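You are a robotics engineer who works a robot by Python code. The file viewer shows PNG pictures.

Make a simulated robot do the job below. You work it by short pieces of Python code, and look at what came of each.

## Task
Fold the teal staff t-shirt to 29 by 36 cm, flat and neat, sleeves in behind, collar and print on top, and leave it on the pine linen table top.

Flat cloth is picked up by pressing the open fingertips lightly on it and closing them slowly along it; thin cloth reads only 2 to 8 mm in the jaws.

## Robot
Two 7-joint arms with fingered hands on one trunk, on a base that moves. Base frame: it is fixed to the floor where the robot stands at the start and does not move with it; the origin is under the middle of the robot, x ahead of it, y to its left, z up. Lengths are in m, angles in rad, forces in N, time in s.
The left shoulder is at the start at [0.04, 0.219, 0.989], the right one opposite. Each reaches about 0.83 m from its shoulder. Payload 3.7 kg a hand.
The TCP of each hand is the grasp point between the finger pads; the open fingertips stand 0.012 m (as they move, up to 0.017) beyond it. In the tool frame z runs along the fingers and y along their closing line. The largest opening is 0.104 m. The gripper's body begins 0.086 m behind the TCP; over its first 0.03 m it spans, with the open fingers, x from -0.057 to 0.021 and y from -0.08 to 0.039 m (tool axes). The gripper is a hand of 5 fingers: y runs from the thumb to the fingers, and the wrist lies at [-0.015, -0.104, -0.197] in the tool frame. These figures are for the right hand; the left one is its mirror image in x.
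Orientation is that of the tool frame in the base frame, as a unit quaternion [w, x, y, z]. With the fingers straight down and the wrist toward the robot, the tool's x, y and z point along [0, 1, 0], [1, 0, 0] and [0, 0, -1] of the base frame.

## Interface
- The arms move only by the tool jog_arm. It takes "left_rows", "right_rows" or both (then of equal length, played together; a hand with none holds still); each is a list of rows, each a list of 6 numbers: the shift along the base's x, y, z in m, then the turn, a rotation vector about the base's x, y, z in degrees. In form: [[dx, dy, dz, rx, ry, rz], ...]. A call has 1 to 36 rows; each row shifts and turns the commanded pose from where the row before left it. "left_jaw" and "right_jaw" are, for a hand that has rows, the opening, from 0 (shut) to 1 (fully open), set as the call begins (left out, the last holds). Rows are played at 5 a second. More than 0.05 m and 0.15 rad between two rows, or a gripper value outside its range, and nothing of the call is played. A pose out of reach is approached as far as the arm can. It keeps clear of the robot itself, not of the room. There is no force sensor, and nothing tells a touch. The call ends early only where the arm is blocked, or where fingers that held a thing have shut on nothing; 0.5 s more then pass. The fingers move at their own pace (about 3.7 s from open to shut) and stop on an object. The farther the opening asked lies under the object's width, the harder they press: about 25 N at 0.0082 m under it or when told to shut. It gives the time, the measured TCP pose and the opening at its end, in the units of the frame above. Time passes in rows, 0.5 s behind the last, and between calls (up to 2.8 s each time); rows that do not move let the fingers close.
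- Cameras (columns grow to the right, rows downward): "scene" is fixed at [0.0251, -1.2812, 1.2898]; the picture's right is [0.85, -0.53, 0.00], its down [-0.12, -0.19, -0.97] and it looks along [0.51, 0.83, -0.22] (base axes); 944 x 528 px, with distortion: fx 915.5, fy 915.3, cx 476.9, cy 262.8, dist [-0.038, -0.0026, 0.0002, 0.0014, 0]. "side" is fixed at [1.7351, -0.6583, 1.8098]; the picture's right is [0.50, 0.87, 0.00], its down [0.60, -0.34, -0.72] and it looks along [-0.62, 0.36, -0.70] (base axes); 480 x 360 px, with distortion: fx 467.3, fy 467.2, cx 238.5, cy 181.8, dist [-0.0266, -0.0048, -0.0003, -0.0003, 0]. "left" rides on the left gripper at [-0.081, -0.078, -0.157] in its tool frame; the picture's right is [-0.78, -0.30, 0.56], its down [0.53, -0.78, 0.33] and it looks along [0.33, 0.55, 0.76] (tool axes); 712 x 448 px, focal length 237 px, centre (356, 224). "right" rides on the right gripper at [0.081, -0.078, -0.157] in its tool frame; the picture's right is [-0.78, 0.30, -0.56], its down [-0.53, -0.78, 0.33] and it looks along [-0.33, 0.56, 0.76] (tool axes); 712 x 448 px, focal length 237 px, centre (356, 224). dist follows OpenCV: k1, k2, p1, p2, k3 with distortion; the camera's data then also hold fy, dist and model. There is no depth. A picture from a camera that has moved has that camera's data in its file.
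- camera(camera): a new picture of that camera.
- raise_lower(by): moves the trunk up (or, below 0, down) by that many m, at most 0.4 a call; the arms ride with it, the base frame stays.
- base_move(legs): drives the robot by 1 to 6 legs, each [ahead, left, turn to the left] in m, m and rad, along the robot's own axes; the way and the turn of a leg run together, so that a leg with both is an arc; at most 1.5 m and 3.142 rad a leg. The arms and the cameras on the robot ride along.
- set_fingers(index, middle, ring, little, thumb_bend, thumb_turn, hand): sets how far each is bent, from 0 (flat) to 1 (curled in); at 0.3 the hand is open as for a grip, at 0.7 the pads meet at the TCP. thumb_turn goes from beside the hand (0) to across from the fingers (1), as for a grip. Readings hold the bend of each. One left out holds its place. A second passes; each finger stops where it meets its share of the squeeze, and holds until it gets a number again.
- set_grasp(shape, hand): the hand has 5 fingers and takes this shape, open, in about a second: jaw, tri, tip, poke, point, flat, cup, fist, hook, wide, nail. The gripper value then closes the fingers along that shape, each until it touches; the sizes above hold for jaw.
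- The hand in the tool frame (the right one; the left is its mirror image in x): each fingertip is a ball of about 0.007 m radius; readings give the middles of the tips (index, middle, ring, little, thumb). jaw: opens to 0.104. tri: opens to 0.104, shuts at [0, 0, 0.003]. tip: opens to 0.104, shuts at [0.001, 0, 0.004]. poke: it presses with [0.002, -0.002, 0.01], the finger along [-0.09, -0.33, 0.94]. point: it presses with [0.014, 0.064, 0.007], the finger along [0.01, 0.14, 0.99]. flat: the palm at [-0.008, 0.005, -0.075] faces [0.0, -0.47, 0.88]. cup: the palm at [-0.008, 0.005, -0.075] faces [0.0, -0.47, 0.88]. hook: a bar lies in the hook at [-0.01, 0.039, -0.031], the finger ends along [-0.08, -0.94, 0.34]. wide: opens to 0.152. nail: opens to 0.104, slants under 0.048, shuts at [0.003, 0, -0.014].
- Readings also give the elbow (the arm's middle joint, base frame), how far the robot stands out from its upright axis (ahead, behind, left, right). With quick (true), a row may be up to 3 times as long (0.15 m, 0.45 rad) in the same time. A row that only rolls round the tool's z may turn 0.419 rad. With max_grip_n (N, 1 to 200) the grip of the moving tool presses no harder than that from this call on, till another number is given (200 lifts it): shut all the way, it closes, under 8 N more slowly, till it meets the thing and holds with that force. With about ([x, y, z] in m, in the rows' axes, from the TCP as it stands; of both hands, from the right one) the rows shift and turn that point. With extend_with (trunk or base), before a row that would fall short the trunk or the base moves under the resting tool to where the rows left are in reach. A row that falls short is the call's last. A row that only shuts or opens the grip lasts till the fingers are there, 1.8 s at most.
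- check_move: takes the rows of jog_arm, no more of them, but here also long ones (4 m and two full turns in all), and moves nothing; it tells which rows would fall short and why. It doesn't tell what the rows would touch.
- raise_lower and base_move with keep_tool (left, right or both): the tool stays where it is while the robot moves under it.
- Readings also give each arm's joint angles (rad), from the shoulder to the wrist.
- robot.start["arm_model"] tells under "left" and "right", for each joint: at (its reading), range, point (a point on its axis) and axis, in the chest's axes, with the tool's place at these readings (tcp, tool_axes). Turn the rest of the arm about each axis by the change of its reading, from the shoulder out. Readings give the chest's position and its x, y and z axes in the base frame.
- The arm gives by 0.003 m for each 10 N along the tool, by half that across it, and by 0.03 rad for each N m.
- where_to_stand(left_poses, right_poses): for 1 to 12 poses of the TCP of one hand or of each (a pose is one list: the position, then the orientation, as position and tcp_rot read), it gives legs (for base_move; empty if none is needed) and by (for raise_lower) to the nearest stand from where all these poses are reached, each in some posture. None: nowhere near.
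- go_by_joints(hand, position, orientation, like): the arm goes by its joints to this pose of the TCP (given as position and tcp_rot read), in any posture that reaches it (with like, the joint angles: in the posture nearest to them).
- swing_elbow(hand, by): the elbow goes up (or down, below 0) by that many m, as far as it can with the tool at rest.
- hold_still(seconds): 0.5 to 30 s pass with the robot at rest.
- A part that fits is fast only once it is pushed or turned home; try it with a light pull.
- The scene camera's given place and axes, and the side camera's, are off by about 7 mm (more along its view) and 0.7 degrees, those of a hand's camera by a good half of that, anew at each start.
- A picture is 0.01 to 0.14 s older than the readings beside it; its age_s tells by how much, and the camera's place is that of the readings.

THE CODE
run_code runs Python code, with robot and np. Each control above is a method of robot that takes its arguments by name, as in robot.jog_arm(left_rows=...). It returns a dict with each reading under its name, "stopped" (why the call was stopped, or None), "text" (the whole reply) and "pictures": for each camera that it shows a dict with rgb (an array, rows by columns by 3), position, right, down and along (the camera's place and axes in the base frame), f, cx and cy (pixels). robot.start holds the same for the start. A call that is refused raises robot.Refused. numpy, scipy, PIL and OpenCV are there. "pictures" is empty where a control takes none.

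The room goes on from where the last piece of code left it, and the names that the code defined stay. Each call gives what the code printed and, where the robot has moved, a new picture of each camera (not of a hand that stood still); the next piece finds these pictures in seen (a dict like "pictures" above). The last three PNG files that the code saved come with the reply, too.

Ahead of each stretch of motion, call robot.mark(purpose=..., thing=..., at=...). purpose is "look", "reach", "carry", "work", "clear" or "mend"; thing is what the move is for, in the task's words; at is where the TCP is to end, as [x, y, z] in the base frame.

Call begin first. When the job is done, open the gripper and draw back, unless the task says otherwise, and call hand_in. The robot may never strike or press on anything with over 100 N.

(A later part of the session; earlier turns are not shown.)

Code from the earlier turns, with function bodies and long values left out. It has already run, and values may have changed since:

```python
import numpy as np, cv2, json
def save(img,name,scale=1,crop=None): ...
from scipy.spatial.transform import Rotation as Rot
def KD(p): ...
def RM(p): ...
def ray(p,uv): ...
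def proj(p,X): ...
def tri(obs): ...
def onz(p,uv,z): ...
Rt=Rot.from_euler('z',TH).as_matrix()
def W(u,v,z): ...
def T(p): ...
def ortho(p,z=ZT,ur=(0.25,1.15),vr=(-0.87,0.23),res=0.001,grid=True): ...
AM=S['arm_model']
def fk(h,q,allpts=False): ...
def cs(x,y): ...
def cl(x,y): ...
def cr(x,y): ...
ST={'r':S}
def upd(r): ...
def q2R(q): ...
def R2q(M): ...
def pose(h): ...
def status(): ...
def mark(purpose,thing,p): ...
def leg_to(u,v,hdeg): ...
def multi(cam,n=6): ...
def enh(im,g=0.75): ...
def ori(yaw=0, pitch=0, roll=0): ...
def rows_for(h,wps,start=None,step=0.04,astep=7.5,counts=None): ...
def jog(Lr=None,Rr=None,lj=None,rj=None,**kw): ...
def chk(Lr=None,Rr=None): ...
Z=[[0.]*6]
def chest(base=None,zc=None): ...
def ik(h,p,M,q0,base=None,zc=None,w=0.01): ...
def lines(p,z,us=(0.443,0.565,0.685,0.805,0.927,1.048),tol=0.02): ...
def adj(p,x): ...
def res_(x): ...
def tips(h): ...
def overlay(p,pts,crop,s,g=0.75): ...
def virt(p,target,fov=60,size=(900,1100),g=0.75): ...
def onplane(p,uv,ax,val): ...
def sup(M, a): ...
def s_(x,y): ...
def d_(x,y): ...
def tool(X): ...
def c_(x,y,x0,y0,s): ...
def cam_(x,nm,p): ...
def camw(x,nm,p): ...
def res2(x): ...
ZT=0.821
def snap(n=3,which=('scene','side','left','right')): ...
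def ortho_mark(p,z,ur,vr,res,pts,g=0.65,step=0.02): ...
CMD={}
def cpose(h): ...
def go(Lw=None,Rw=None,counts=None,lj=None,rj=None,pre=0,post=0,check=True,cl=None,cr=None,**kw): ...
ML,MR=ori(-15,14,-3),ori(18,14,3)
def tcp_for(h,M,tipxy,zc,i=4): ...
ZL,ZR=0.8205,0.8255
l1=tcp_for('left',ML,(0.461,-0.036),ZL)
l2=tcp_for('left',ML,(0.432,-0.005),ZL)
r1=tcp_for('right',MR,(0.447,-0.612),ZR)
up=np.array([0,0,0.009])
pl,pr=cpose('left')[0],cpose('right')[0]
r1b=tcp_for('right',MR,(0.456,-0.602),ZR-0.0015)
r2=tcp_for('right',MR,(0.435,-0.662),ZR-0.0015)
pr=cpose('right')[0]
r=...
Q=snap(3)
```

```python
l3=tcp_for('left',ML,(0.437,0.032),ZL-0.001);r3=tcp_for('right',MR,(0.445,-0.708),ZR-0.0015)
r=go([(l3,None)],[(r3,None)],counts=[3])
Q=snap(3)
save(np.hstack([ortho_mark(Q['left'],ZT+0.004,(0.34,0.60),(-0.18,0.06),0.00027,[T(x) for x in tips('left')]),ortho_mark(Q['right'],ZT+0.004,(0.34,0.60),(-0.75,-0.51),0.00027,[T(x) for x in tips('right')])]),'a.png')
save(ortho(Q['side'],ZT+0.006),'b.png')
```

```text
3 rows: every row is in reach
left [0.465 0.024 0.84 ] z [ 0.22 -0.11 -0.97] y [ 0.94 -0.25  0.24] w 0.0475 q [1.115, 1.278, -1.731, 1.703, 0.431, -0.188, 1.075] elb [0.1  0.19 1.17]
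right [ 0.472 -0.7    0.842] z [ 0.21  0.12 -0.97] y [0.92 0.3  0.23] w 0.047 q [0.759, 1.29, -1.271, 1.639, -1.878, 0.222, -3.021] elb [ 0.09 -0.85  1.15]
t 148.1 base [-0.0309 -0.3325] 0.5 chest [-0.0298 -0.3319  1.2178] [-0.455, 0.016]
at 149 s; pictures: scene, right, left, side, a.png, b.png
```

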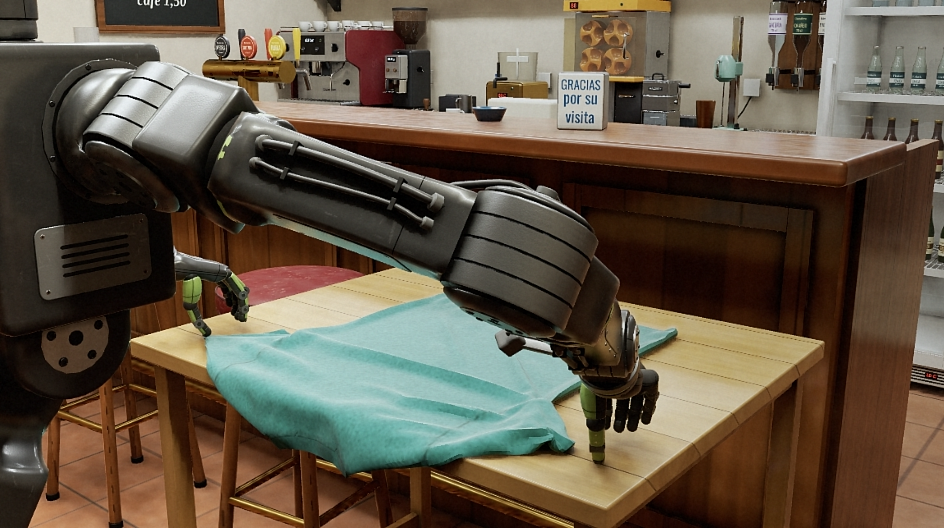

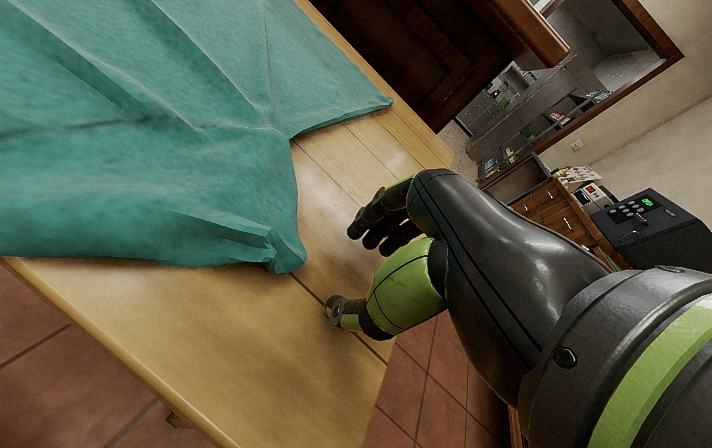

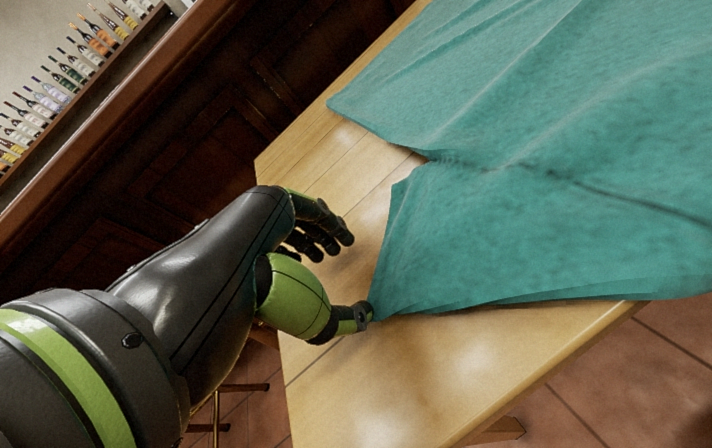

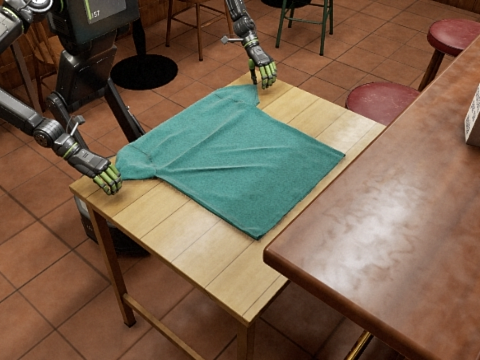

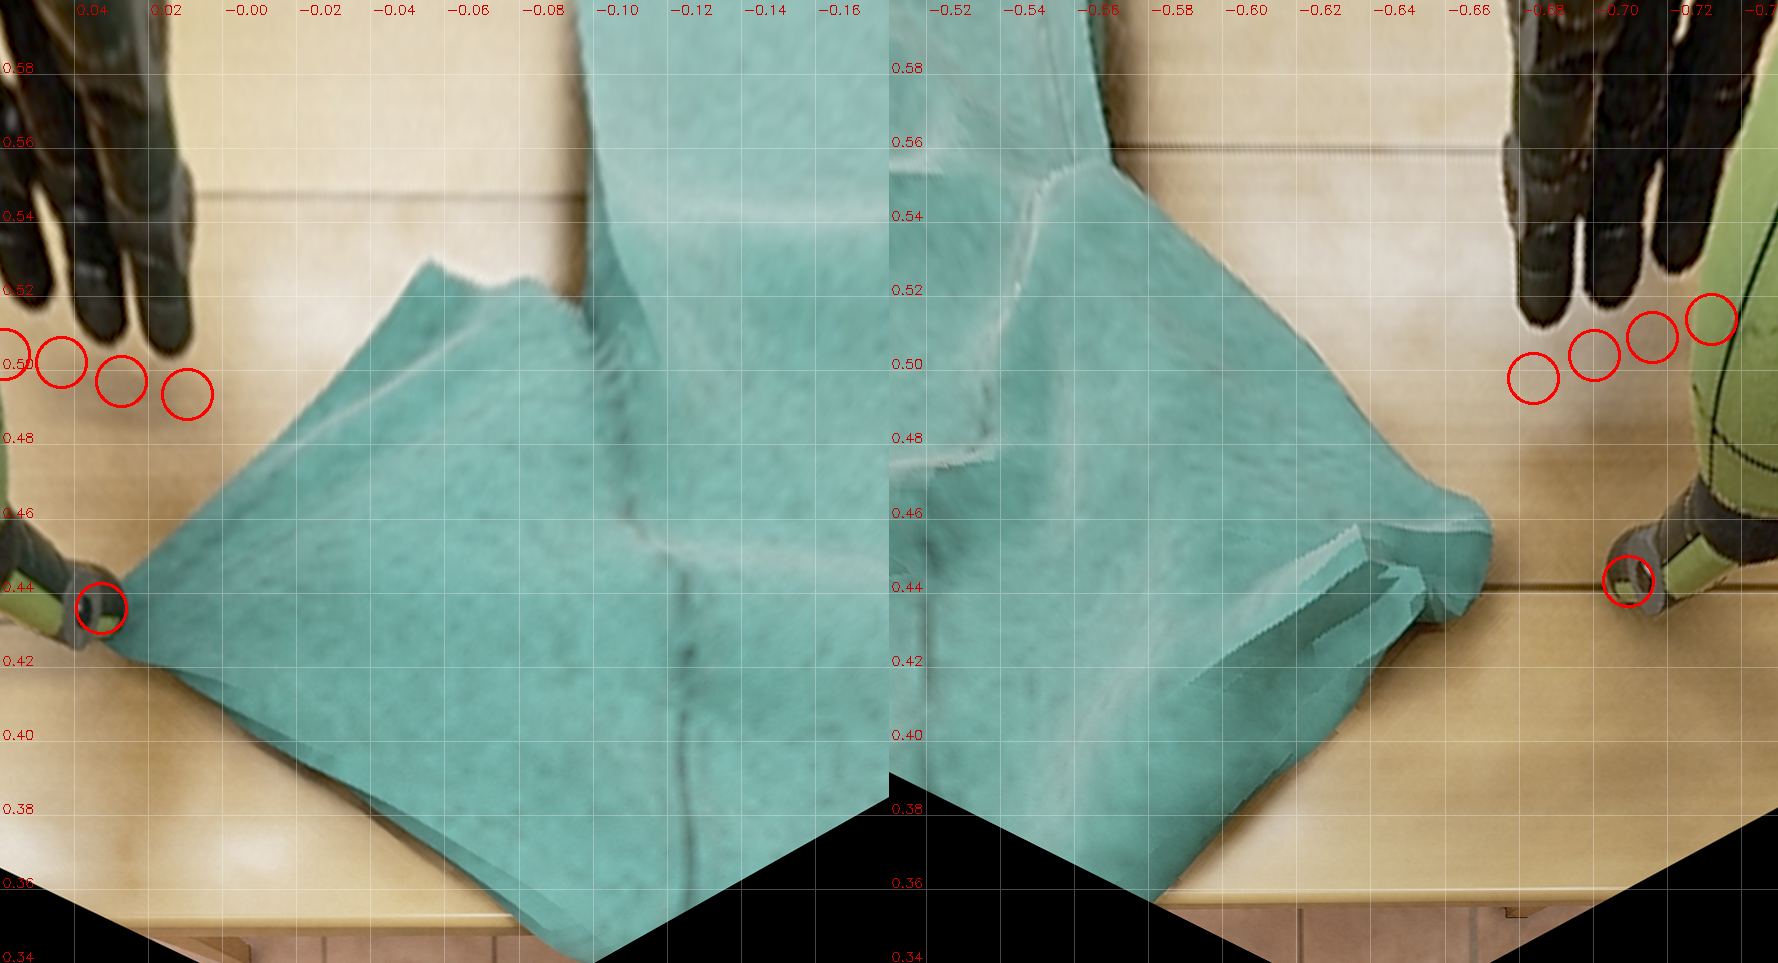

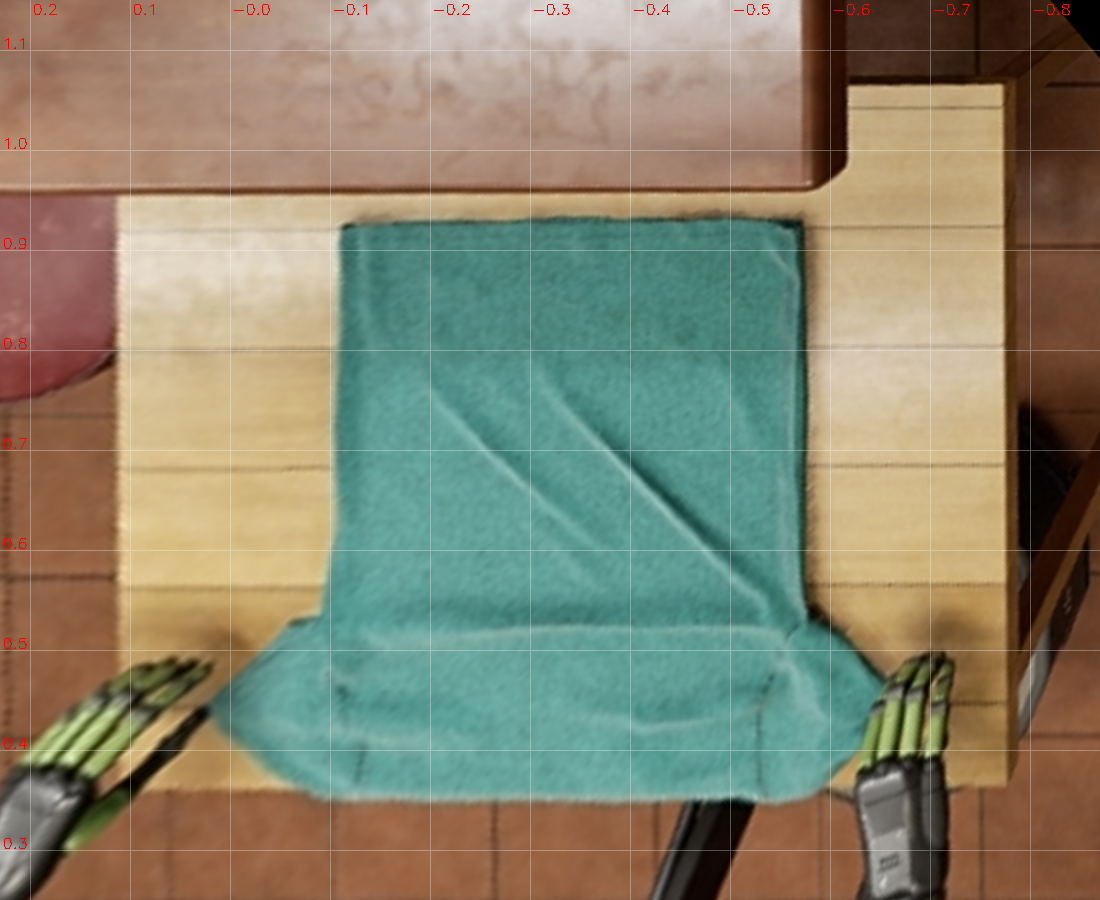

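```python
def tilt(M,a): return Rot.from_euler('y',-a,degrees=True).as_matrix()@M   # fingers lean away from the robot
B=(0.25,-0.338,0)
qLs=np.array([1.5,0.6,-1.5,1.2,1.5,-1.2,-0.5]);qRs=np.array([1.5,0.6,-1.5,1.2,1.5,-1.2,-0.7])
for nm,pl,pr,y,t in [('pre',(0.87,-0.10,0.95),(0.87,-0.58,0.95),75,15),('grasp',(0.895,-0.125,0.833),(0.90,-0.555,0.835),75,15),('pull',(0.975,-0.115,0.85),(0.975,-0.565,0.85),72,30),('fold',(0.975,-0.25,0.85),(0.975,-0.43,0.85),68,32)]:
    a=ik('left',pl,tilt(ori(-y),t),qLs,B,1.118);b=ik('right',pr,tilt(ori(y),t),qRs,B,1.118)
    print(nm,a[0].round(2),round(a[1],3),a[2].round(2),b[0].round(2),round(b[1],3),b[2].round(2))
for nm,pl,pr,y,t in [('cuff',(0.54,-0.02,0.833),(0.54,-0.64,0.835),90,5),('cuff top',(0.54,-0.19,1.0),(0.54,-0.48,1.0),90,0),('cuff end',(0.54,-0.37,0.86),(0.54,-0.30,0.86),90,0)]:
    a=ik('left',pl,tilt(ori(-y),t),qLs,B,1.118);b=ik('right',pr,tilt(ori(y),t),qRs,B,1.118)
    print(nm,a[0].round(2),round(a[1],3),a[2].round(2),b[0].round(2),round(b[1],3),b[2].round(2))
```

```text
pre [ 1.41  0.76 -1.21  1.16  1.83 -1.16 -1.09] 0.001 [0.53 0.09 1.09] [ 1.42  0.77 -1.22  1.15  1.85 -1.17 -1.11] 0.0 [ 0.53 -0.76  1.09]
grasp [ 1.23  0.61 -1.21  0.96  1.81 -1.01 -1.26] 0.001 [0.55 0.05 1.03] [ 1.24  0.6  -1.21  0.91  1.82 -1.02 -1.3 ] 0.001 [ 0.55 -0.72  1.04]
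pull [ 1.23  0.47 -1.08  0.67  1.83 -0.86 -1.58] 0.002 [0.57 0.01 1.03] [ 1.24  0.47 -1.08  0.65  1.84 -0.87 -1.6 ] 0.002 [ 0.57 -0.68  1.03]
fold [ 1.25  0.34 -1.27  0.86  1.6  -0.59 -1.11] 0.001 [ 0.58 -0.03  1.03] [ 1.25  0.35 -1.26  0.86  1.62 -0.59 -1.12] 0.001 [ 0.58 -0.65  1.03]
cuff [ 1.38  1.65 -1.71  2.12  2.04 -0.98 -1.38] 0.001 [0.28 0.2  1.12] [ 1.37  1.63 -1.69  2.16  2.02 -0.96 -1.33] 0.001 [ 0.29 -0.87  1.12]
cuff top [ 1.59  1.18 -1.27  2.32  2.05 -1.2  -0.42] 0.001 [0.43 0.17 1.13] [ 1.61  1.17 -1.29  2.33  2.05 -1.19 -0.41] 0.001 [ 0.43 -0.84  1.13]
cuff end [ 1.25  0.54 -1.47  2.21  1.26 -1.03  0.08] 0.001 [0.56 0.03 1.03] [ 1.22  0.52 -1.45  2.2   1.25 -1.06  0.08] 0.001 [ 0.56 -0.7   1.02]
at 149 s; pictures: none, as the robot has not moved
```

```python
MLh,MRh=tilt(ori(-75),15),tilt(ori(75),15)
mark('reach','hem corners of the t-shirt',(0.90,-0.555,0.836))
r=go([((0.465,0.024,0.875),None),((0.59,-0.09,1.05),MLh)],[((0.472,-0.70,0.88),None),((0.53,-0.64,1.05),ori(15,10))],cl=[1,9],cr=[1,6],lj=0.4,rj=0.4)
qR=np.array(ST['r']['right_joint angles'])
qg,e,el=ik('right',(0.59,-0.575,1.05),MRh,np.array([1.4,0.8,-1.3,1.3,1.8,-1.2,-1.0]));print(qg.round(2),e)
c,A=chest()
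for s_ in np.linspace(0,1,9):
    pos,Ax,pts=fk('right',qR+(qg-qR)*s_,True);print((c+A@pos).round(3),(A@Ax)[:,2].round(2),(c+A@(pos+Ax@np.array([0.081,-0.078,-0.157]))).round(2))
```

```text
10 rows: every row is in reach
left [ 0.591 -0.09   1.05 ] z [ 0.26  0.   -0.97] y [ 0.25 -0.97  0.07] w 0.0373 q [1.712, 0.784, -1.758, 1.162, 2.232, -0.963, -1.218] elb [0.24 0.1  1.25]
right [ 0.531 -0.64   1.05 ] z [ 0.17  0.04 -0.98] y [0.95 0.26 0.17] w 0.0412 q [1.145, 1.154, -0.997, 1.798, -1.983, 1.007, -2.759] elb [ 0.15 -0.83  1.17]
t 152.0 base [-0.0308 -0.3325] 0.5 chest [-0.0267 -0.3319  1.2177] [-0.455, 0.016]
[ 1.42  0.8  -1.22  1.18  1.86 -1.16 -1.1 ] 0.00016006335920492367
[ 0.53  -0.64   1.051] [ 0.17  0.04 -0.98] [ 0.41 -0.59  1.19]
[ 0.535 -0.541  1.108] [ 0.08  0.66 -0.74] [ 0.43 -0.59  1.26]
[ 0.559 -0.505  1.206] [ 0.09  0.98 -0.16] [ 0.47 -0.64  1.31]
[ 0.607 -0.54   1.287] [0.27 0.85 0.44] [ 0.51 -0.71  1.31]
[ 0.665 -0.617  1.306] [0.57 0.38 0.73] [ 0.54 -0.76  1.26]
[ 0.707 -0.684  1.251] [ 0.84 -0.15  0.53] [ 0.54 -0.77  1.19]
[ 0.709 -0.699  1.155] [ 0.9  -0.44 -0.03] [ 0.52 -0.73  1.13]
[ 0.666 -0.654  1.072] [ 0.69 -0.35 -0.64] [ 0.48 -0.67  1.13]
[ 0.59  -0.575  1.05 ] [ 0.26 -0.   -0.97] [ 0.45 -0.63  1.18]
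at 152 s; pictures: scene, right, left, side
```

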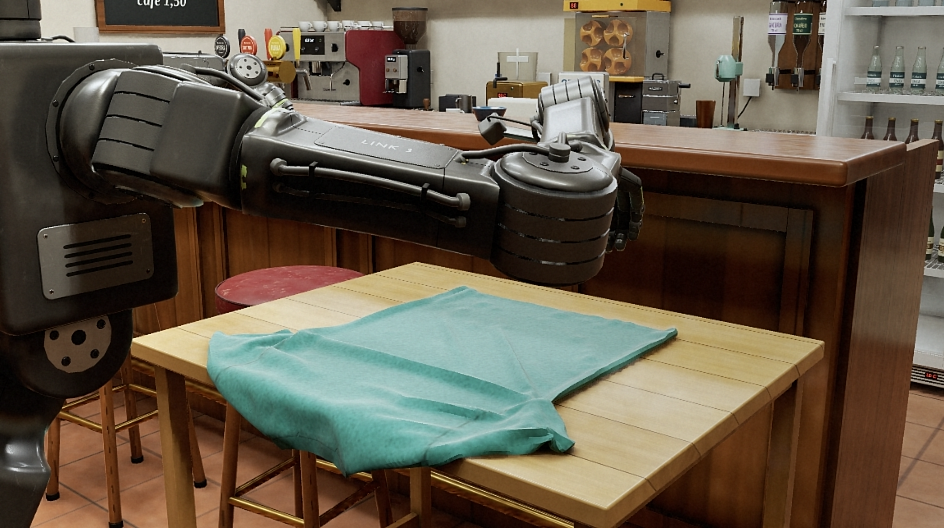

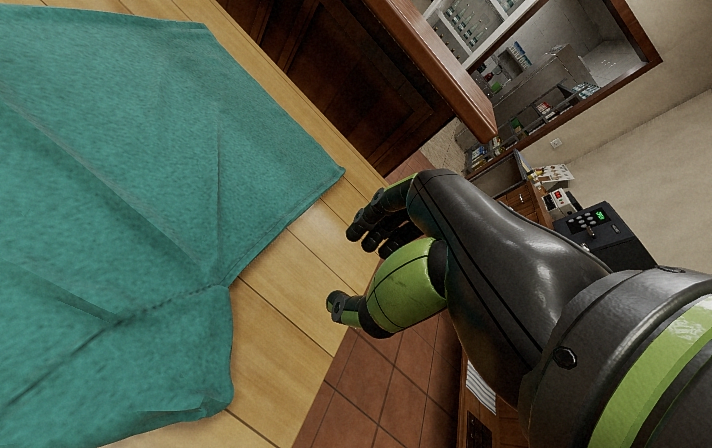

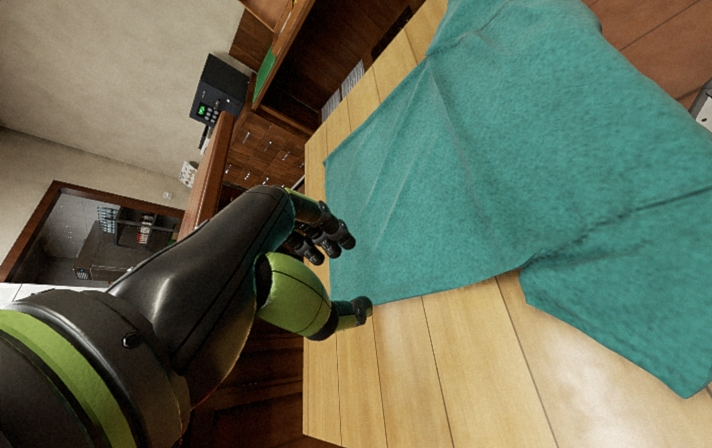

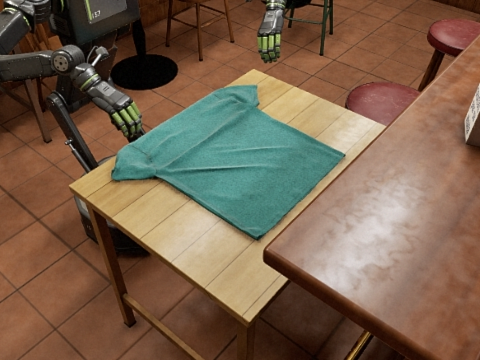

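```python
status()
```

```text
left [ 0.591 -0.09   1.05 ] z [ 0.26  0.   -0.97] y [ 0.25 -0.97  0.07] w 0.0373 q [1.712, 0.784, -1.758, 1.162, 2.232, -0.963, -1.218] elb [0.24 0.1  1.25]
right [ 0.531 -0.64   1.05 ] z [ 0.17  0.04 -0.98] y [0.95 0.26 0.17] w 0.0412 q [1.145, 1.154, -0.997, 1.798, -1.983, 1.007, -2.759] elb [ 0.15 -0.83  1.17]
t 152.0 base [-0.0308 -0.3325] 0.5 chest [-0.0267 -0.3319  1.2177] [-0.455, 0.016]
at 152 s; pictures: none, as the robot has not moved
```

```python
P=snap(3)
save(ortho(P['side']),'a.png')
save(P['scene']['rgb'],'b.png')
save(P['left']['rgb'],'c.png')
```

```text
at 152 s; pictures: a.png, b.png, c.png
```

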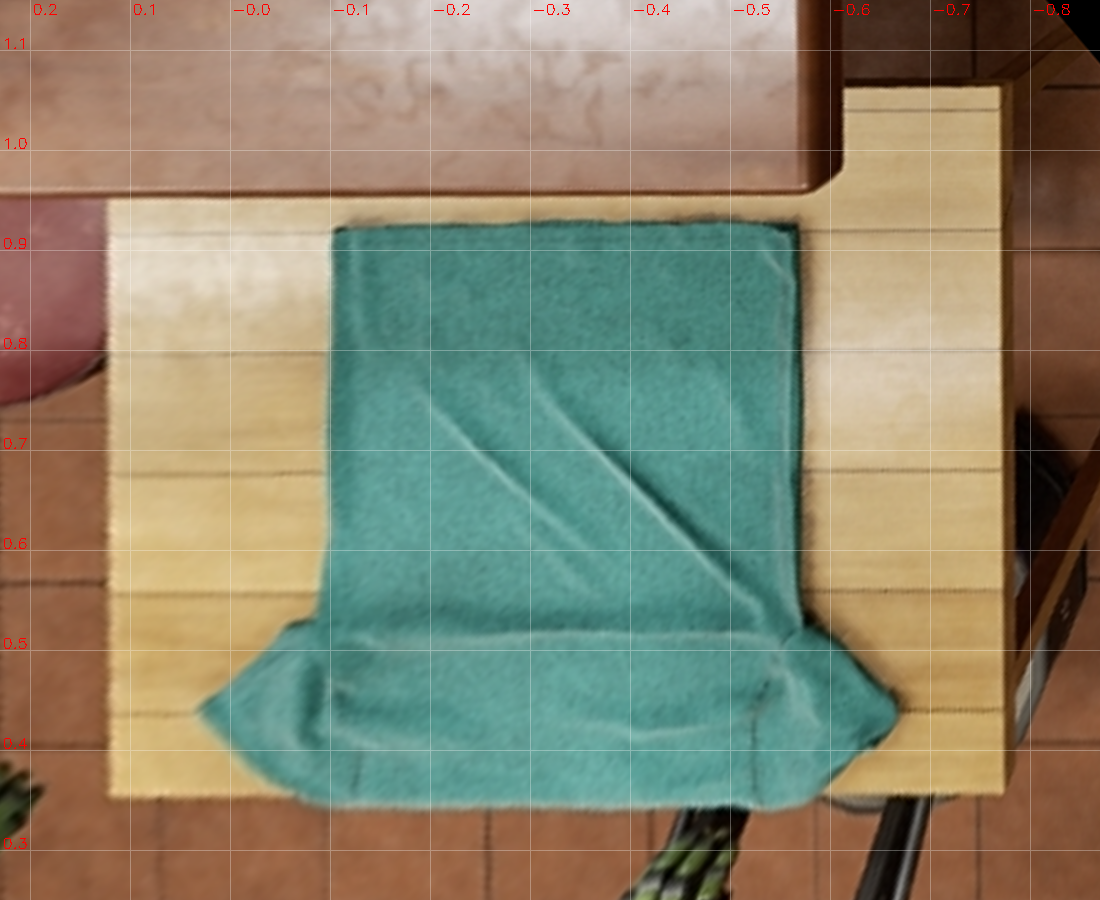

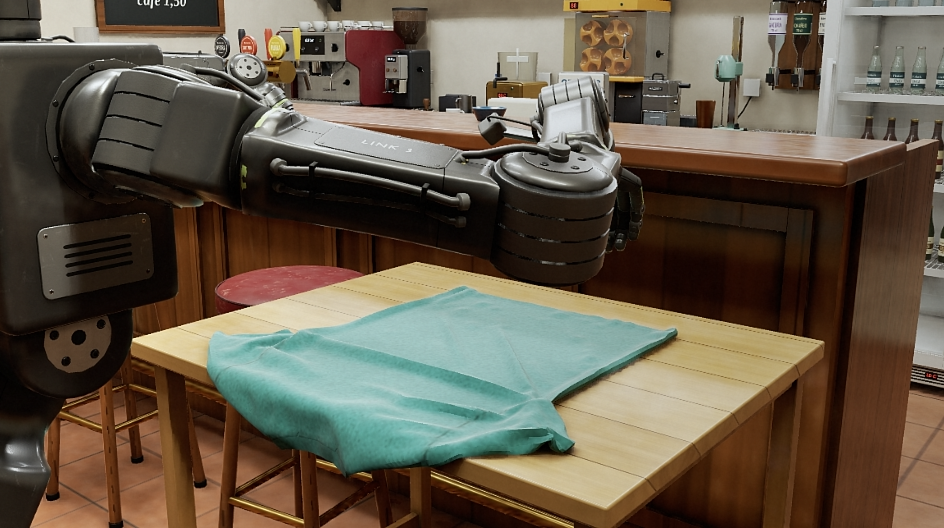

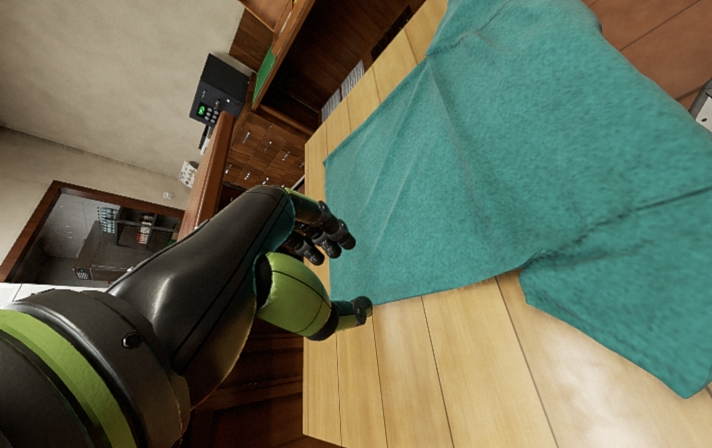

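```python
MRh=tilt(ori(75),15)
print({k:ST['r'][k] for k in ST['r'] if 'stand' in k or 'out' in k})
qg=[1.42,0.8,-1.22,1.18,1.86,-1.16,-1.1]
mark('reach','teal staff t-shirt (hem corners)',(0.895,-0.555,0.836))
r=upd(robot.go_by_joints(hand='right',position=[float(x) for x in W(0.59,-0.575,1.05)],orientation=[float(x) for x in R2q(Rt@MRh)],like=qg))
CMD.clear();status()
print(r['text'][:1500])
```

```text
{"left joints allow a turn about the tool's z of": [0.873, -0.524], "right joints allow a turn about the tool's z of": [5.934, -0.175], 'stands out': [0.68, 0.3, 0.5, 0.58]}
left [ 0.591 -0.089  1.05 ] z [ 0.26 -0.   -0.97] y [ 0.25 -0.97  0.07] w 0.0373 q [1.728, 0.784, -1.785, 1.166, 2.253, -0.953, -1.225] elb [0.24 0.1  1.25]
right [ 0.589 -0.574  1.05 ] z [ 0.26 -0.   -0.97] y [0.25 0.97 0.06] w 0.0412 q [1.419, 0.798, -1.215, 1.192, 1.843, -1.168, -1.087] elb [ 0.25 -0.76  1.19]
t 158.1 base [-0.0308 -0.3325] 0.5 chest [-0.0261 -0.3315  1.218 ] [-0.455, 0.016]
t: 158.1
left_position: [0.5857, 0.1193, 1.0497]
left_tcp_rot: [-0.005, 0.945, 0.3, 0.132]
left_grip_width: 0.0373
left_shape: jaw
left_bend: [0.54, 0.54, 0.54, 0.54, 0.56, 1.0]
left_fingertips: [[-0.0063, 0.0268, 0.0044], [0.0118, 0.0278, 0.0043], [0.0272, 0.0295, 0.0], [0.0425, 0.0313, -0.0123], [-0.0006, -0.0285, 0.0031]]
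left_joint angles: [1.728, 0.784, -1.785, 1.166, 2.253, -0.953, -1.225]
left_elbow: [0.193, 0.1772, 1.2511]
right_position: [0.7508, -0.337, 1.0504]
right_tcp_rot: [0.124, -0.045, 0.991, 0.037]
right_grip_width: 0.0412
right_shape: jaw
right_bend: [0.54, 0.54, 0.54, 0.54, 0.54, 1.0]
right_fingertips: [[0.0061, 0.0275, 0.0045], [-0.0122, 0.0274, 0.0035], [-0.0266, 0.0285, 0.0], [-0.043, 0.031, -0.0121], [0.0, -0.0293, 0.0036]]
right_joint angles: [1.419, 0.798, -1.215, 1.192, 1.843, -1.168, -1.087]
right_elbow: [0.4931, -0.6319, 1.1899]
trunk travel left (down, up): [-0.455, 0.016]
robot x, y, heading: [0.0853, -0.3228, 0.359]
stands out: [0.68, 0.3, 0.5, 0.5]
chest position: [0.0894, -0.3203, 1.218]
chest axes: [[0.9365, 0.3507, -0.0034], [-0.3507, 0.9365, 0.0001], [0.0032, 0.0011, 1.0]]
at 158 s; pictures: scene, right, side
```

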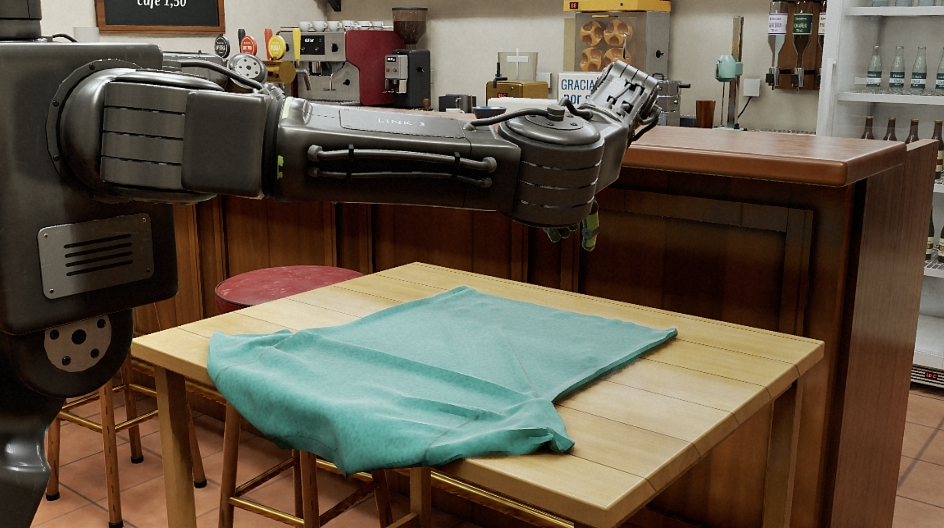

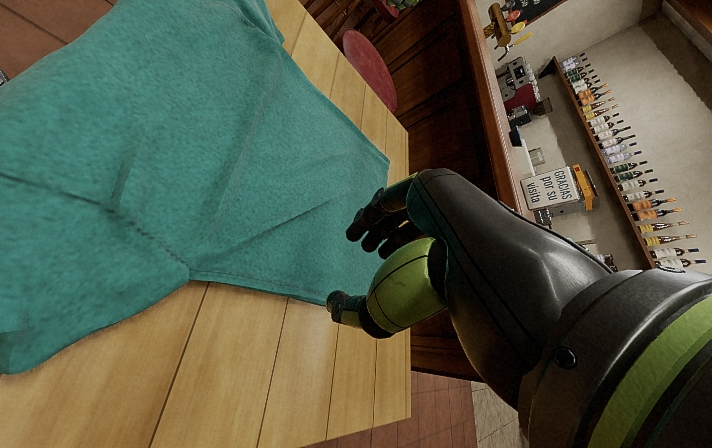

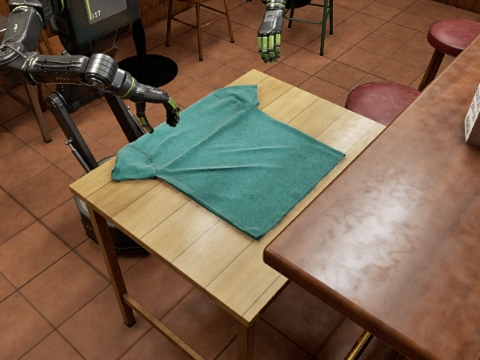

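```python
mark('reach','teal staff t-shirt (hem corners)',(0.87,-0.575,0.95))
r=upd(robot.base_move(legs=[leg_to(0.245,-0.338,0)]));CMD.clear();status()
if not r.get('stopped'):
    r=upd(robot.raise_lower(by=-0.1));CMD.clear();status()
P=snap(3)
save(ortho(P['side']),'a.png')
save(ortho_mark(P['left'],ZT+0.004,(0.80,1.06),(-0.26,0.0),0.0004,[]),'b.png')
save(ortho_mark(P['right'],ZT+0.004,(0.80,1.06),(-0.68,-0.42),0.0004,[]),'c.png')
```

```text
left [ 0.871 -0.096  1.05 ] z [ 0.26 -0.   -0.97] y [ 0.25 -0.97  0.07] w 0.0373 q [1.728, 0.785, -1.785, 1.168, 2.251, -0.953, -1.225] elb [0.52 0.09 1.25]
right [ 0.868 -0.582  1.05 ] z [ 0.26 -0.   -0.97] y [0.25 0.97 0.07] w 0.0412 q [1.417, 0.796, -1.211, 1.185, 1.85, -1.169, -1.093] elb [ 0.52 -0.77  1.19]
t 161.1 base [ 0.2484 -0.334 ] 0.2 chest [ 0.2529 -0.3366  1.2178] [-0.455, 0.016]
left [ 0.87  -0.096  0.951] z [ 0.26 -0.   -0.97] y [ 0.25 -0.97  0.07] w 0.0373 q [1.723, 0.782, -1.782, 1.161, 2.251, -0.955, -1.227] elb [0.52 0.09 1.15]
right [ 0.868 -0.582  0.951] z [ 0.26 -0.   -0.97] y [0.25 0.97 0.07] w 0.0412 q [1.41, 0.792, -1.201, 1.18, 1.843, -1.171, -1.094] elb [ 0.52 -0.77  1.09]
t 162.8 base [ 0.2484 -0.334 ] 0.2 chest [ 0.2513 -0.3364  1.1192] [-0.355, 0.116]
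at 163 s; pictures: scene, right, left, side, a.png, b.png, c.png
```

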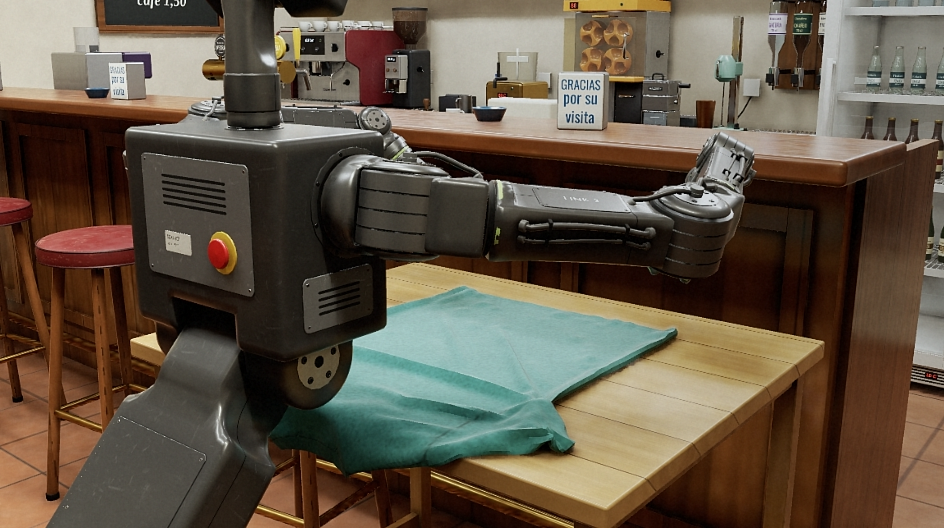

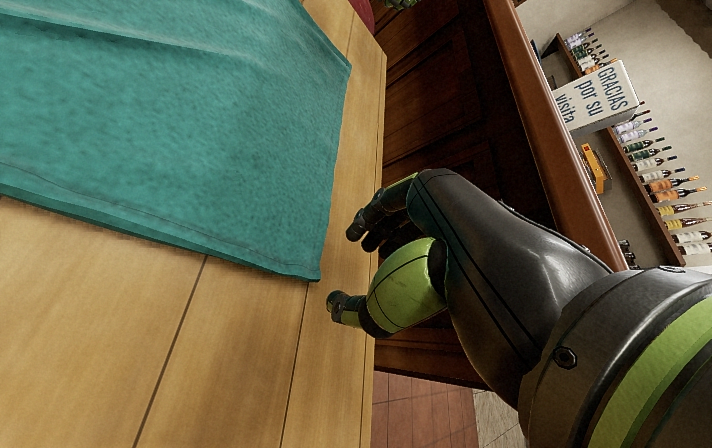

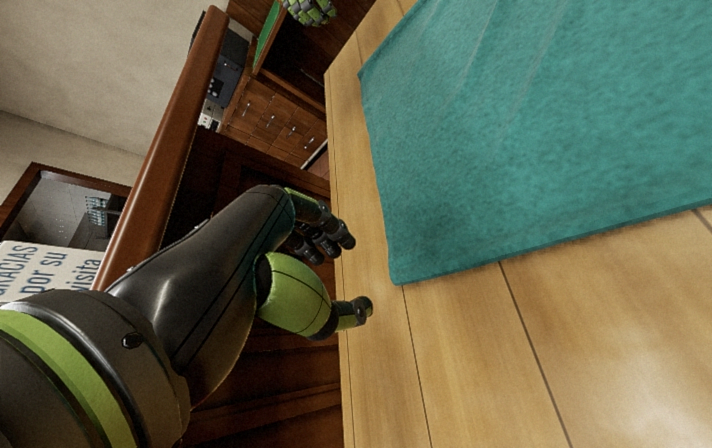

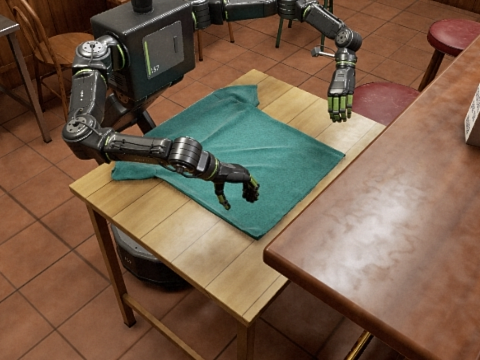

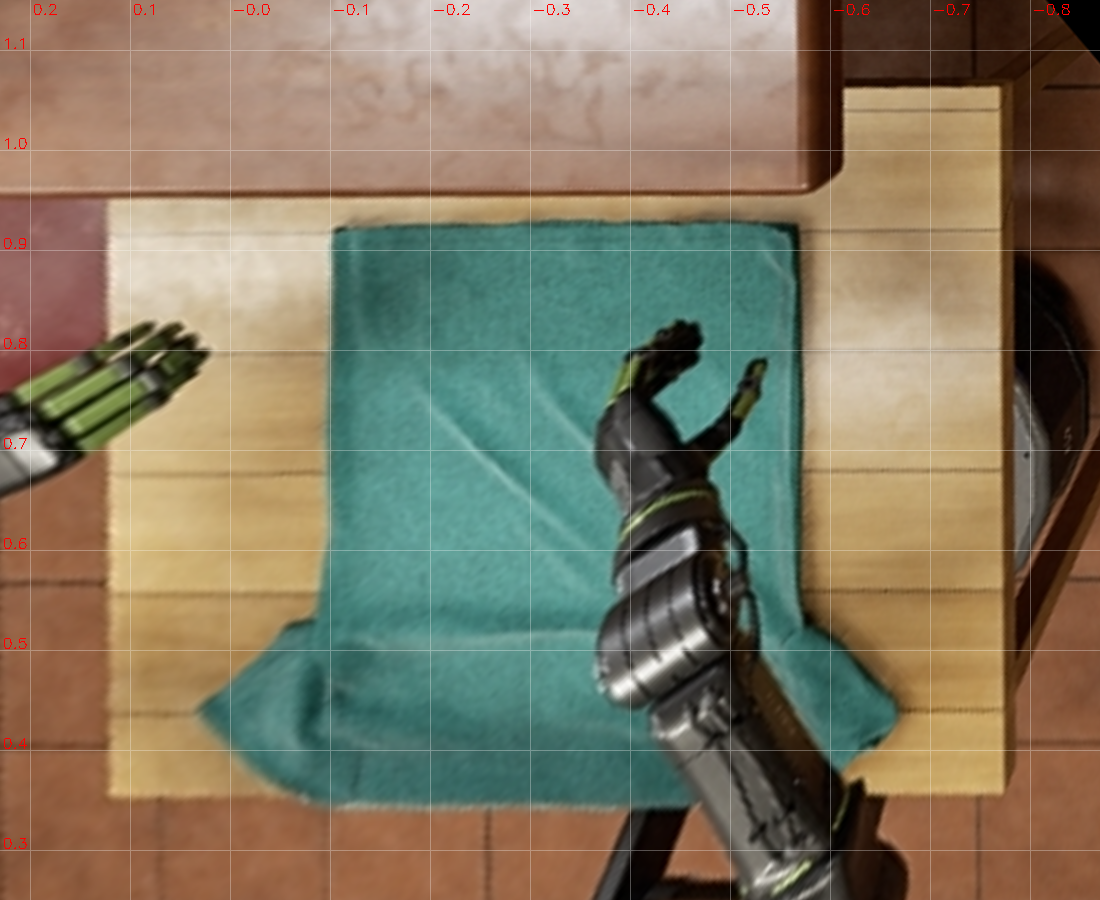

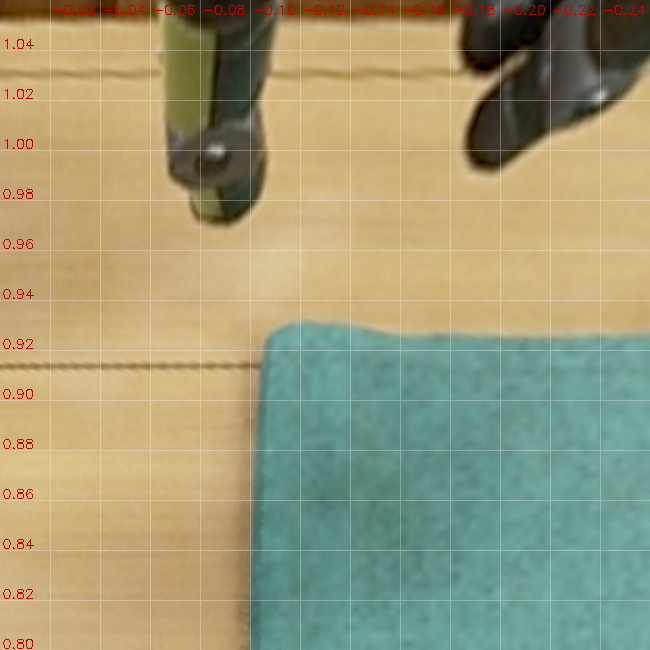

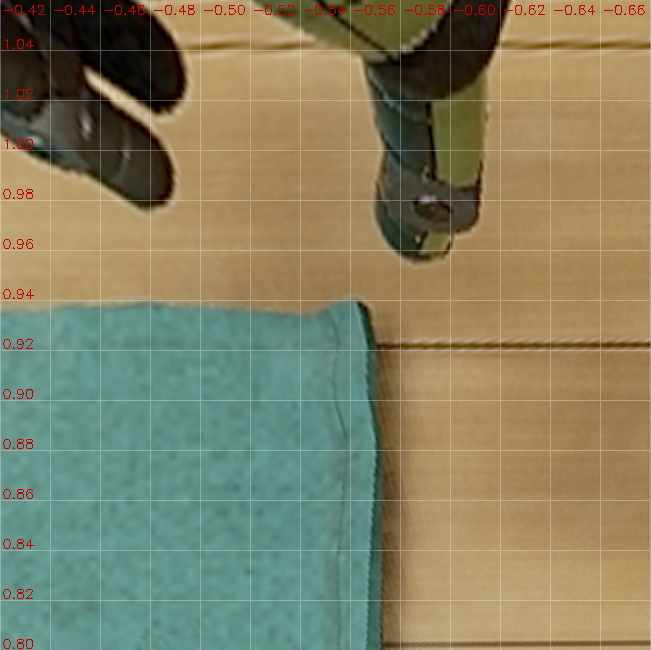

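```python
pL=tcp_for('left',MLh,(0.892,-0.087),ZL,4);pR=tcp_for('right',MRh,(0.897,-0.587),ZR,4)
for h,p,M in (('left',pL,MLh),('right',pR,MRh)):
    print(h,p.round(4));print((p+np.array(ST['r'][h+'_fingertips'])@M.T-[0,0,0.007]).round(4))
qL=ST['r']['left_joint angles'];qR=ST['r']['right_joint angles']
def rollv(M,a): return Rot.from_euler('x',a,degrees=True).as_matrix()@M
for name,seq in (('left',[(pL,MLh),((0.975,-0.108,0.85),tilt(ori(-72),30)),((0.975,-0.18,0.90),tilt(ori(-70),32)),((0.975,-0.26,0.845),tilt(ori(-68),32)),((0.975,-0.26,0.845),rollv(tilt(ori(-68),35),15)),((0.975,-0.26,0.845),rollv(tilt(ori(-60),40),25))]),
                 ('right',[(pR,MRh),((0.98,-0.565,0.853),tilt(ori(72),30)),((0.98,-0.49,0.90),tilt(ori(70),32)),((0.98,-0.41,0.848),tilt(ori(68),32)),((0.98,-0.41,0.848),rollv(tilt(ori(68),35),-15)),((0.98,-0.41,0.848),rollv(tilt(ori(60),40),-25))])):
    q=qL if name=='left' else qR
    for p,M in seq:
        q,e,el=ik(name,p,M,q);print(name,np.round(p,3),'z',M[:,2].round(2),'err %.4f'%e,q.round(2),el.round(2))
print(AM['left']['range'],AM['right']['range'])
```

```text
left [ 0.8989 -0.1144  0.8326]
[[ 0.9008 -0.1419  0.8215]
 [ 0.918  -0.1382  0.8262]
 [ 0.9316 -0.1358  0.8343]
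 [ 0.9432 -0.1336  0.8502]
 [ 0.892  -0.087   0.8205]]
right [ 0.9034 -0.5587  0.8379]
[[ 0.9057 -0.5306  0.8269]
 [ 0.9225 -0.5354  0.8324]
 [ 0.9353 -0.5381  0.8395]
 [ 0.9481 -0.5399  0.8555]
 [ 0.897  -0.587   0.8255]]
left [ 0.899 -0.114  0.833] z [ 0.26  0.   -0.97] err 0.0005 [ 1.46  0.62 -1.74  0.91  2.3  -0.84 -1.43] [0.56 0.05 1.09]
left [ 0.975 -0.108  0.85 ] z [ 0.5   0.   -0.87] err 0.0007 [ 1.39  0.49 -1.59  0.64  2.36 -0.74 -1.71] [0.57 0.02 1.07]
left [ 0.975 -0.18   0.9  ] z [ 0.53  0.   -0.85] err 0.0008 [ 1.53  0.48 -1.74  0.88  2.26 -0.55 -1.4 ] [0.58 0.02 1.1 ]
left [ 0.975 -0.26   0.845] z [ 0.53  0.   -0.85] err 0.0003 [ 1.46  0.31 -1.82  0.83  2.23 -0.37 -1.28] [ 0.59 -0.04  1.08]
left [ 0.975 -0.26   0.845] z [ 0.57  0.21 -0.79] err 0.0013 [ 1.63  0.19 -2.21  0.88  2.07 -0.28 -0.96] [ 0.6  -0.07  1.13]
left [ 0.975 -0.26   0.845] z [ 0.64  0.32 -0.69] err 0.0034 [ 1.58  0.22 -2.07  0.99  1.1  -0.37 -0.17] [ 0.6  -0.06  1.11]
right [ 0.903 -0.559  0.838] z [ 0.26  0.   -0.97] err 0.0005 [ 1.25  0.6  -1.21  0.9   1.84 -1.03 -1.32] [ 0.55 -0.72  1.04]
right [ 0.98  -0.565  0.853] z [ 0.5   0.   -0.87] err 0.0009 [ 1.26  0.46 -1.1   0.6   1.89 -0.87 -1.63] [ 0.57 -0.68  1.04]
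right [ 0.98 -0.49  0.9 ] z [ 0.53  0.   -0.85] err 0.0008 [ 1.32  0.46 -1.2   0.85  1.74 -0.74 -1.27] [ 0.58 -0.68  1.05]
right [ 0.98  -0.41   0.848] z [ 0.53  0.   -0.85] err 0.0003 [ 1.26  0.3  -1.28  0.81  1.63 -0.58 -1.13] [ 0.59 -0.63  1.03]
right [ 0.98  -0.41   0.848] z [ 0.57 -0.21 -0.79] err 0.0007 [ 1.34  0.27 -1.44  0.86  1.32 -0.61 -0.88] [ 0.59 -0.62  1.05]
right [ 0.98  -0.41   0.848] z [ 0.64 -0.32 -0.69] err 0.0009 [ 1.3   0.28 -1.45  0.99  0.86 -0.62 -0.51] [ 0.59 -0.62  1.04]
[[-1.15192, 2.96706], [-0.40143, 2.56563], [-2.56563, 2.56563], [0.03491, 2.51327], [-2.86234, 2.86234], [-2.00713, 2.00713], [-3.00197, 3.00197]] [[-1.15192, 2.96706], [-0.40143, 2.56563], [-2.56563, 2.56563], [0.03491, 2.51327], [-2.86234, 2.86234], [-2.00713, 2.00713], [-3.00197, 3.00197]]
at 163 s; pictures: none, as the robot has not moved
```

```python
mark('reach','teal staff t-shirt (hem corners)',pL)
up=lambda p,d:np.array(p)+[0,0,d]
r=go([(up(pL,0.025),MLh),(up(pL,0.006),MLh),(pL,MLh)],[(up(pR,0.025),MRh),(up(pR,0.006),MRh),(pR,MRh)],counts=[3,1,2])
print(pose('left')[0].round(4),pose('right')[0].round(4))
for h in ('left','right'): print(np.array([T(t) for t in tips(h)]).round(4)-[0,0,0.007])
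P=snap(3)
save(virt(P['left'],pL,40,700,0.65),'b.png');save(virt(P['right'],pR,40,700,0.65),'c.png')
```

```text
6 rows: every row is in reach
left [ 0.899 -0.115  0.834] z [ 0.26  0.   -0.96] y [ 0.25 -0.97  0.07] w 0.0376 q [1.47, 0.621, -1.738, 0.918, 2.295, -0.843, -1.426] elb [0.55 0.05 1.09]
right [ 0.903 -0.558  0.839] z [ 0.26  0.   -0.97] y [0.25 0.96 0.07] w 0.0414 q [1.258, 0.606, -1.215, 0.901, 1.845, -1.031, -1.306] elb [ 0.55 -0.72  1.04]
t 164.5 base [ 0.2483 -0.334 ] 0.2 chest [ 0.2501 -0.3364  1.1181] [-0.355, 0.116]
[ 0.8986 -0.1149  0.8336] [ 0.9034 -0.5584  0.8394]
[[ 0.9005 -0.1424  0.8225]
 [ 0.9176 -0.1388  0.8273]
 [ 0.9313 -0.1365  0.8355]
 [ 0.9427 -0.1344  0.8514]
 [ 0.8936 -0.0881  0.8225]]
[[ 0.9059 -0.5302  0.8284]
 [ 0.9227 -0.5352  0.8339]
 [ 0.9355 -0.5379  0.8409]
 [ 0.9483 -0.5398  0.8569]
 [ 0.8972 -0.5855  0.8277]]
Traceback (most recent call last):
  File "code76", line 7, in <module>
    save(virt(P['left'],pL,40,700,0.65),'b.png');save(virt(P['right'],pR,40,700,0.65),'c.png')
         ~~~~^^^^^^^^^^^^^^^^^^^^^^^^^^
  File "code17", line 4, in virt
    w,h=size;f=h/2/np.tan(np.radians(fov/2));xs,ys=np.meshgrid(np.arange(w)-w/2,np.arange(h)-h/2)
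    ^^^
TypeError: cannot unpack non-iterable int object
at 164 s; pictures: scene, right, left, side
```

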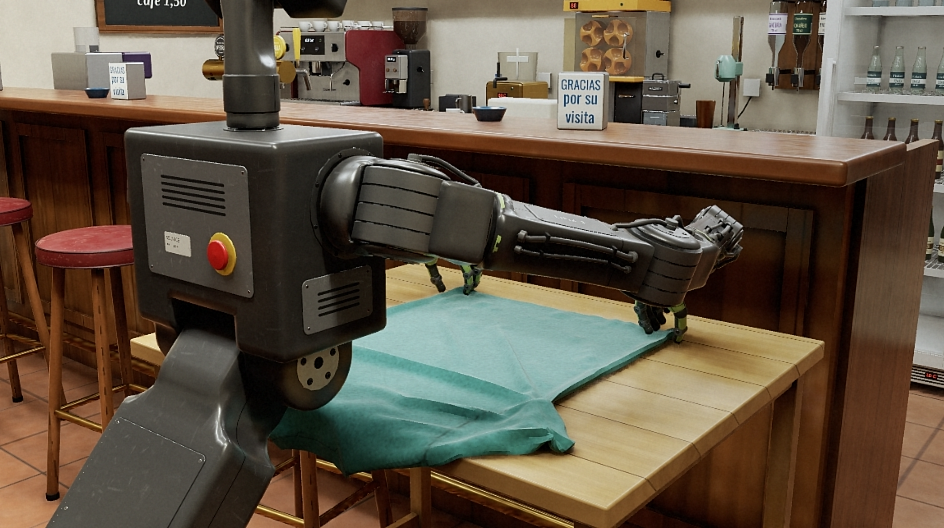

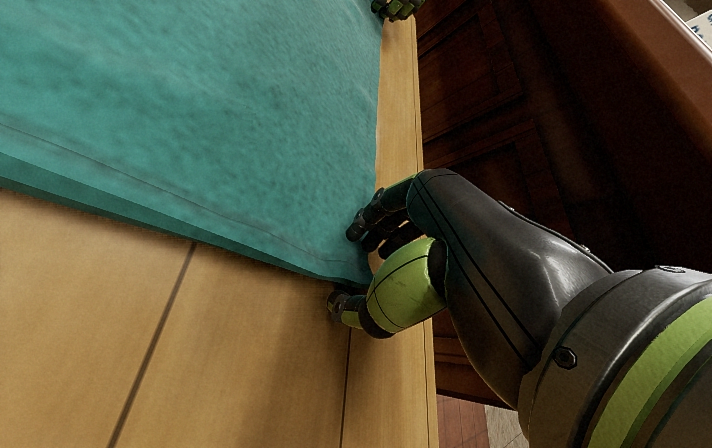

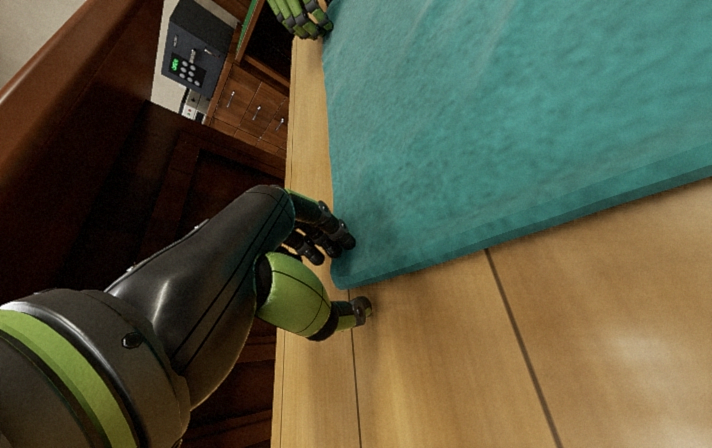

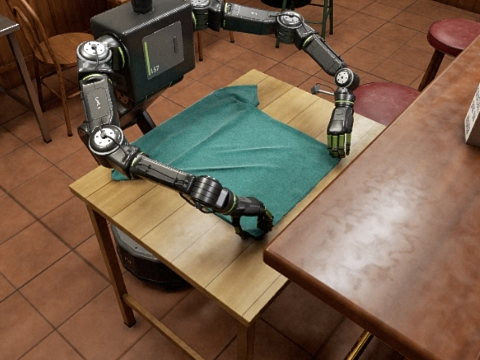

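```python
mark('work','teal staff t-shirt (pinch hem corners)',pL)
r=jog(Z*2,Z*2,lj=0,rj=0);status()
def gap(h):
    t=np.array(ST['r'][h+'_fingertips']);return round(float(np.linalg.norm(t[0]-t[4])),4),round(float(np.linalg.norm(t[1]-t[4])),4)
print(gap('left'),gap('right'))
P=snap(3)
save(enh(P['left']['rgb'],0.65),'b.png',3,(250,150,480,360));save(enh(P['right']['rgb'],0.65),'c.png',3,(250,150,480,360))
```

```text
left [ 0.899 -0.116  0.834] z [ 0.26 -0.   -0.97] y [ 0.25 -0.97  0.07] w 0.0 q [1.468, 0.621, -1.737, 0.92, 2.299, -0.843, -1.428] elb [0.55 0.05 1.09]
right [ 0.904 -0.557  0.839] z [ 0.26  0.   -0.97] y [0.25 0.96 0.07] w 0.0 q [1.257, 0.606, -1.213, 0.901, 1.847, -1.03, -1.307] elb [ 0.55 -0.72  1.04]
t 167.4 base [ 0.2484 -0.334 ] 0.2 chest [ 0.2505 -0.3365  1.118 ] [-0.355, 0.116]
(0.0123, 0.0139) (0.0146, 0.0153)
at 167 s; pictures: scene, right, left, side, b.png, c.png
```

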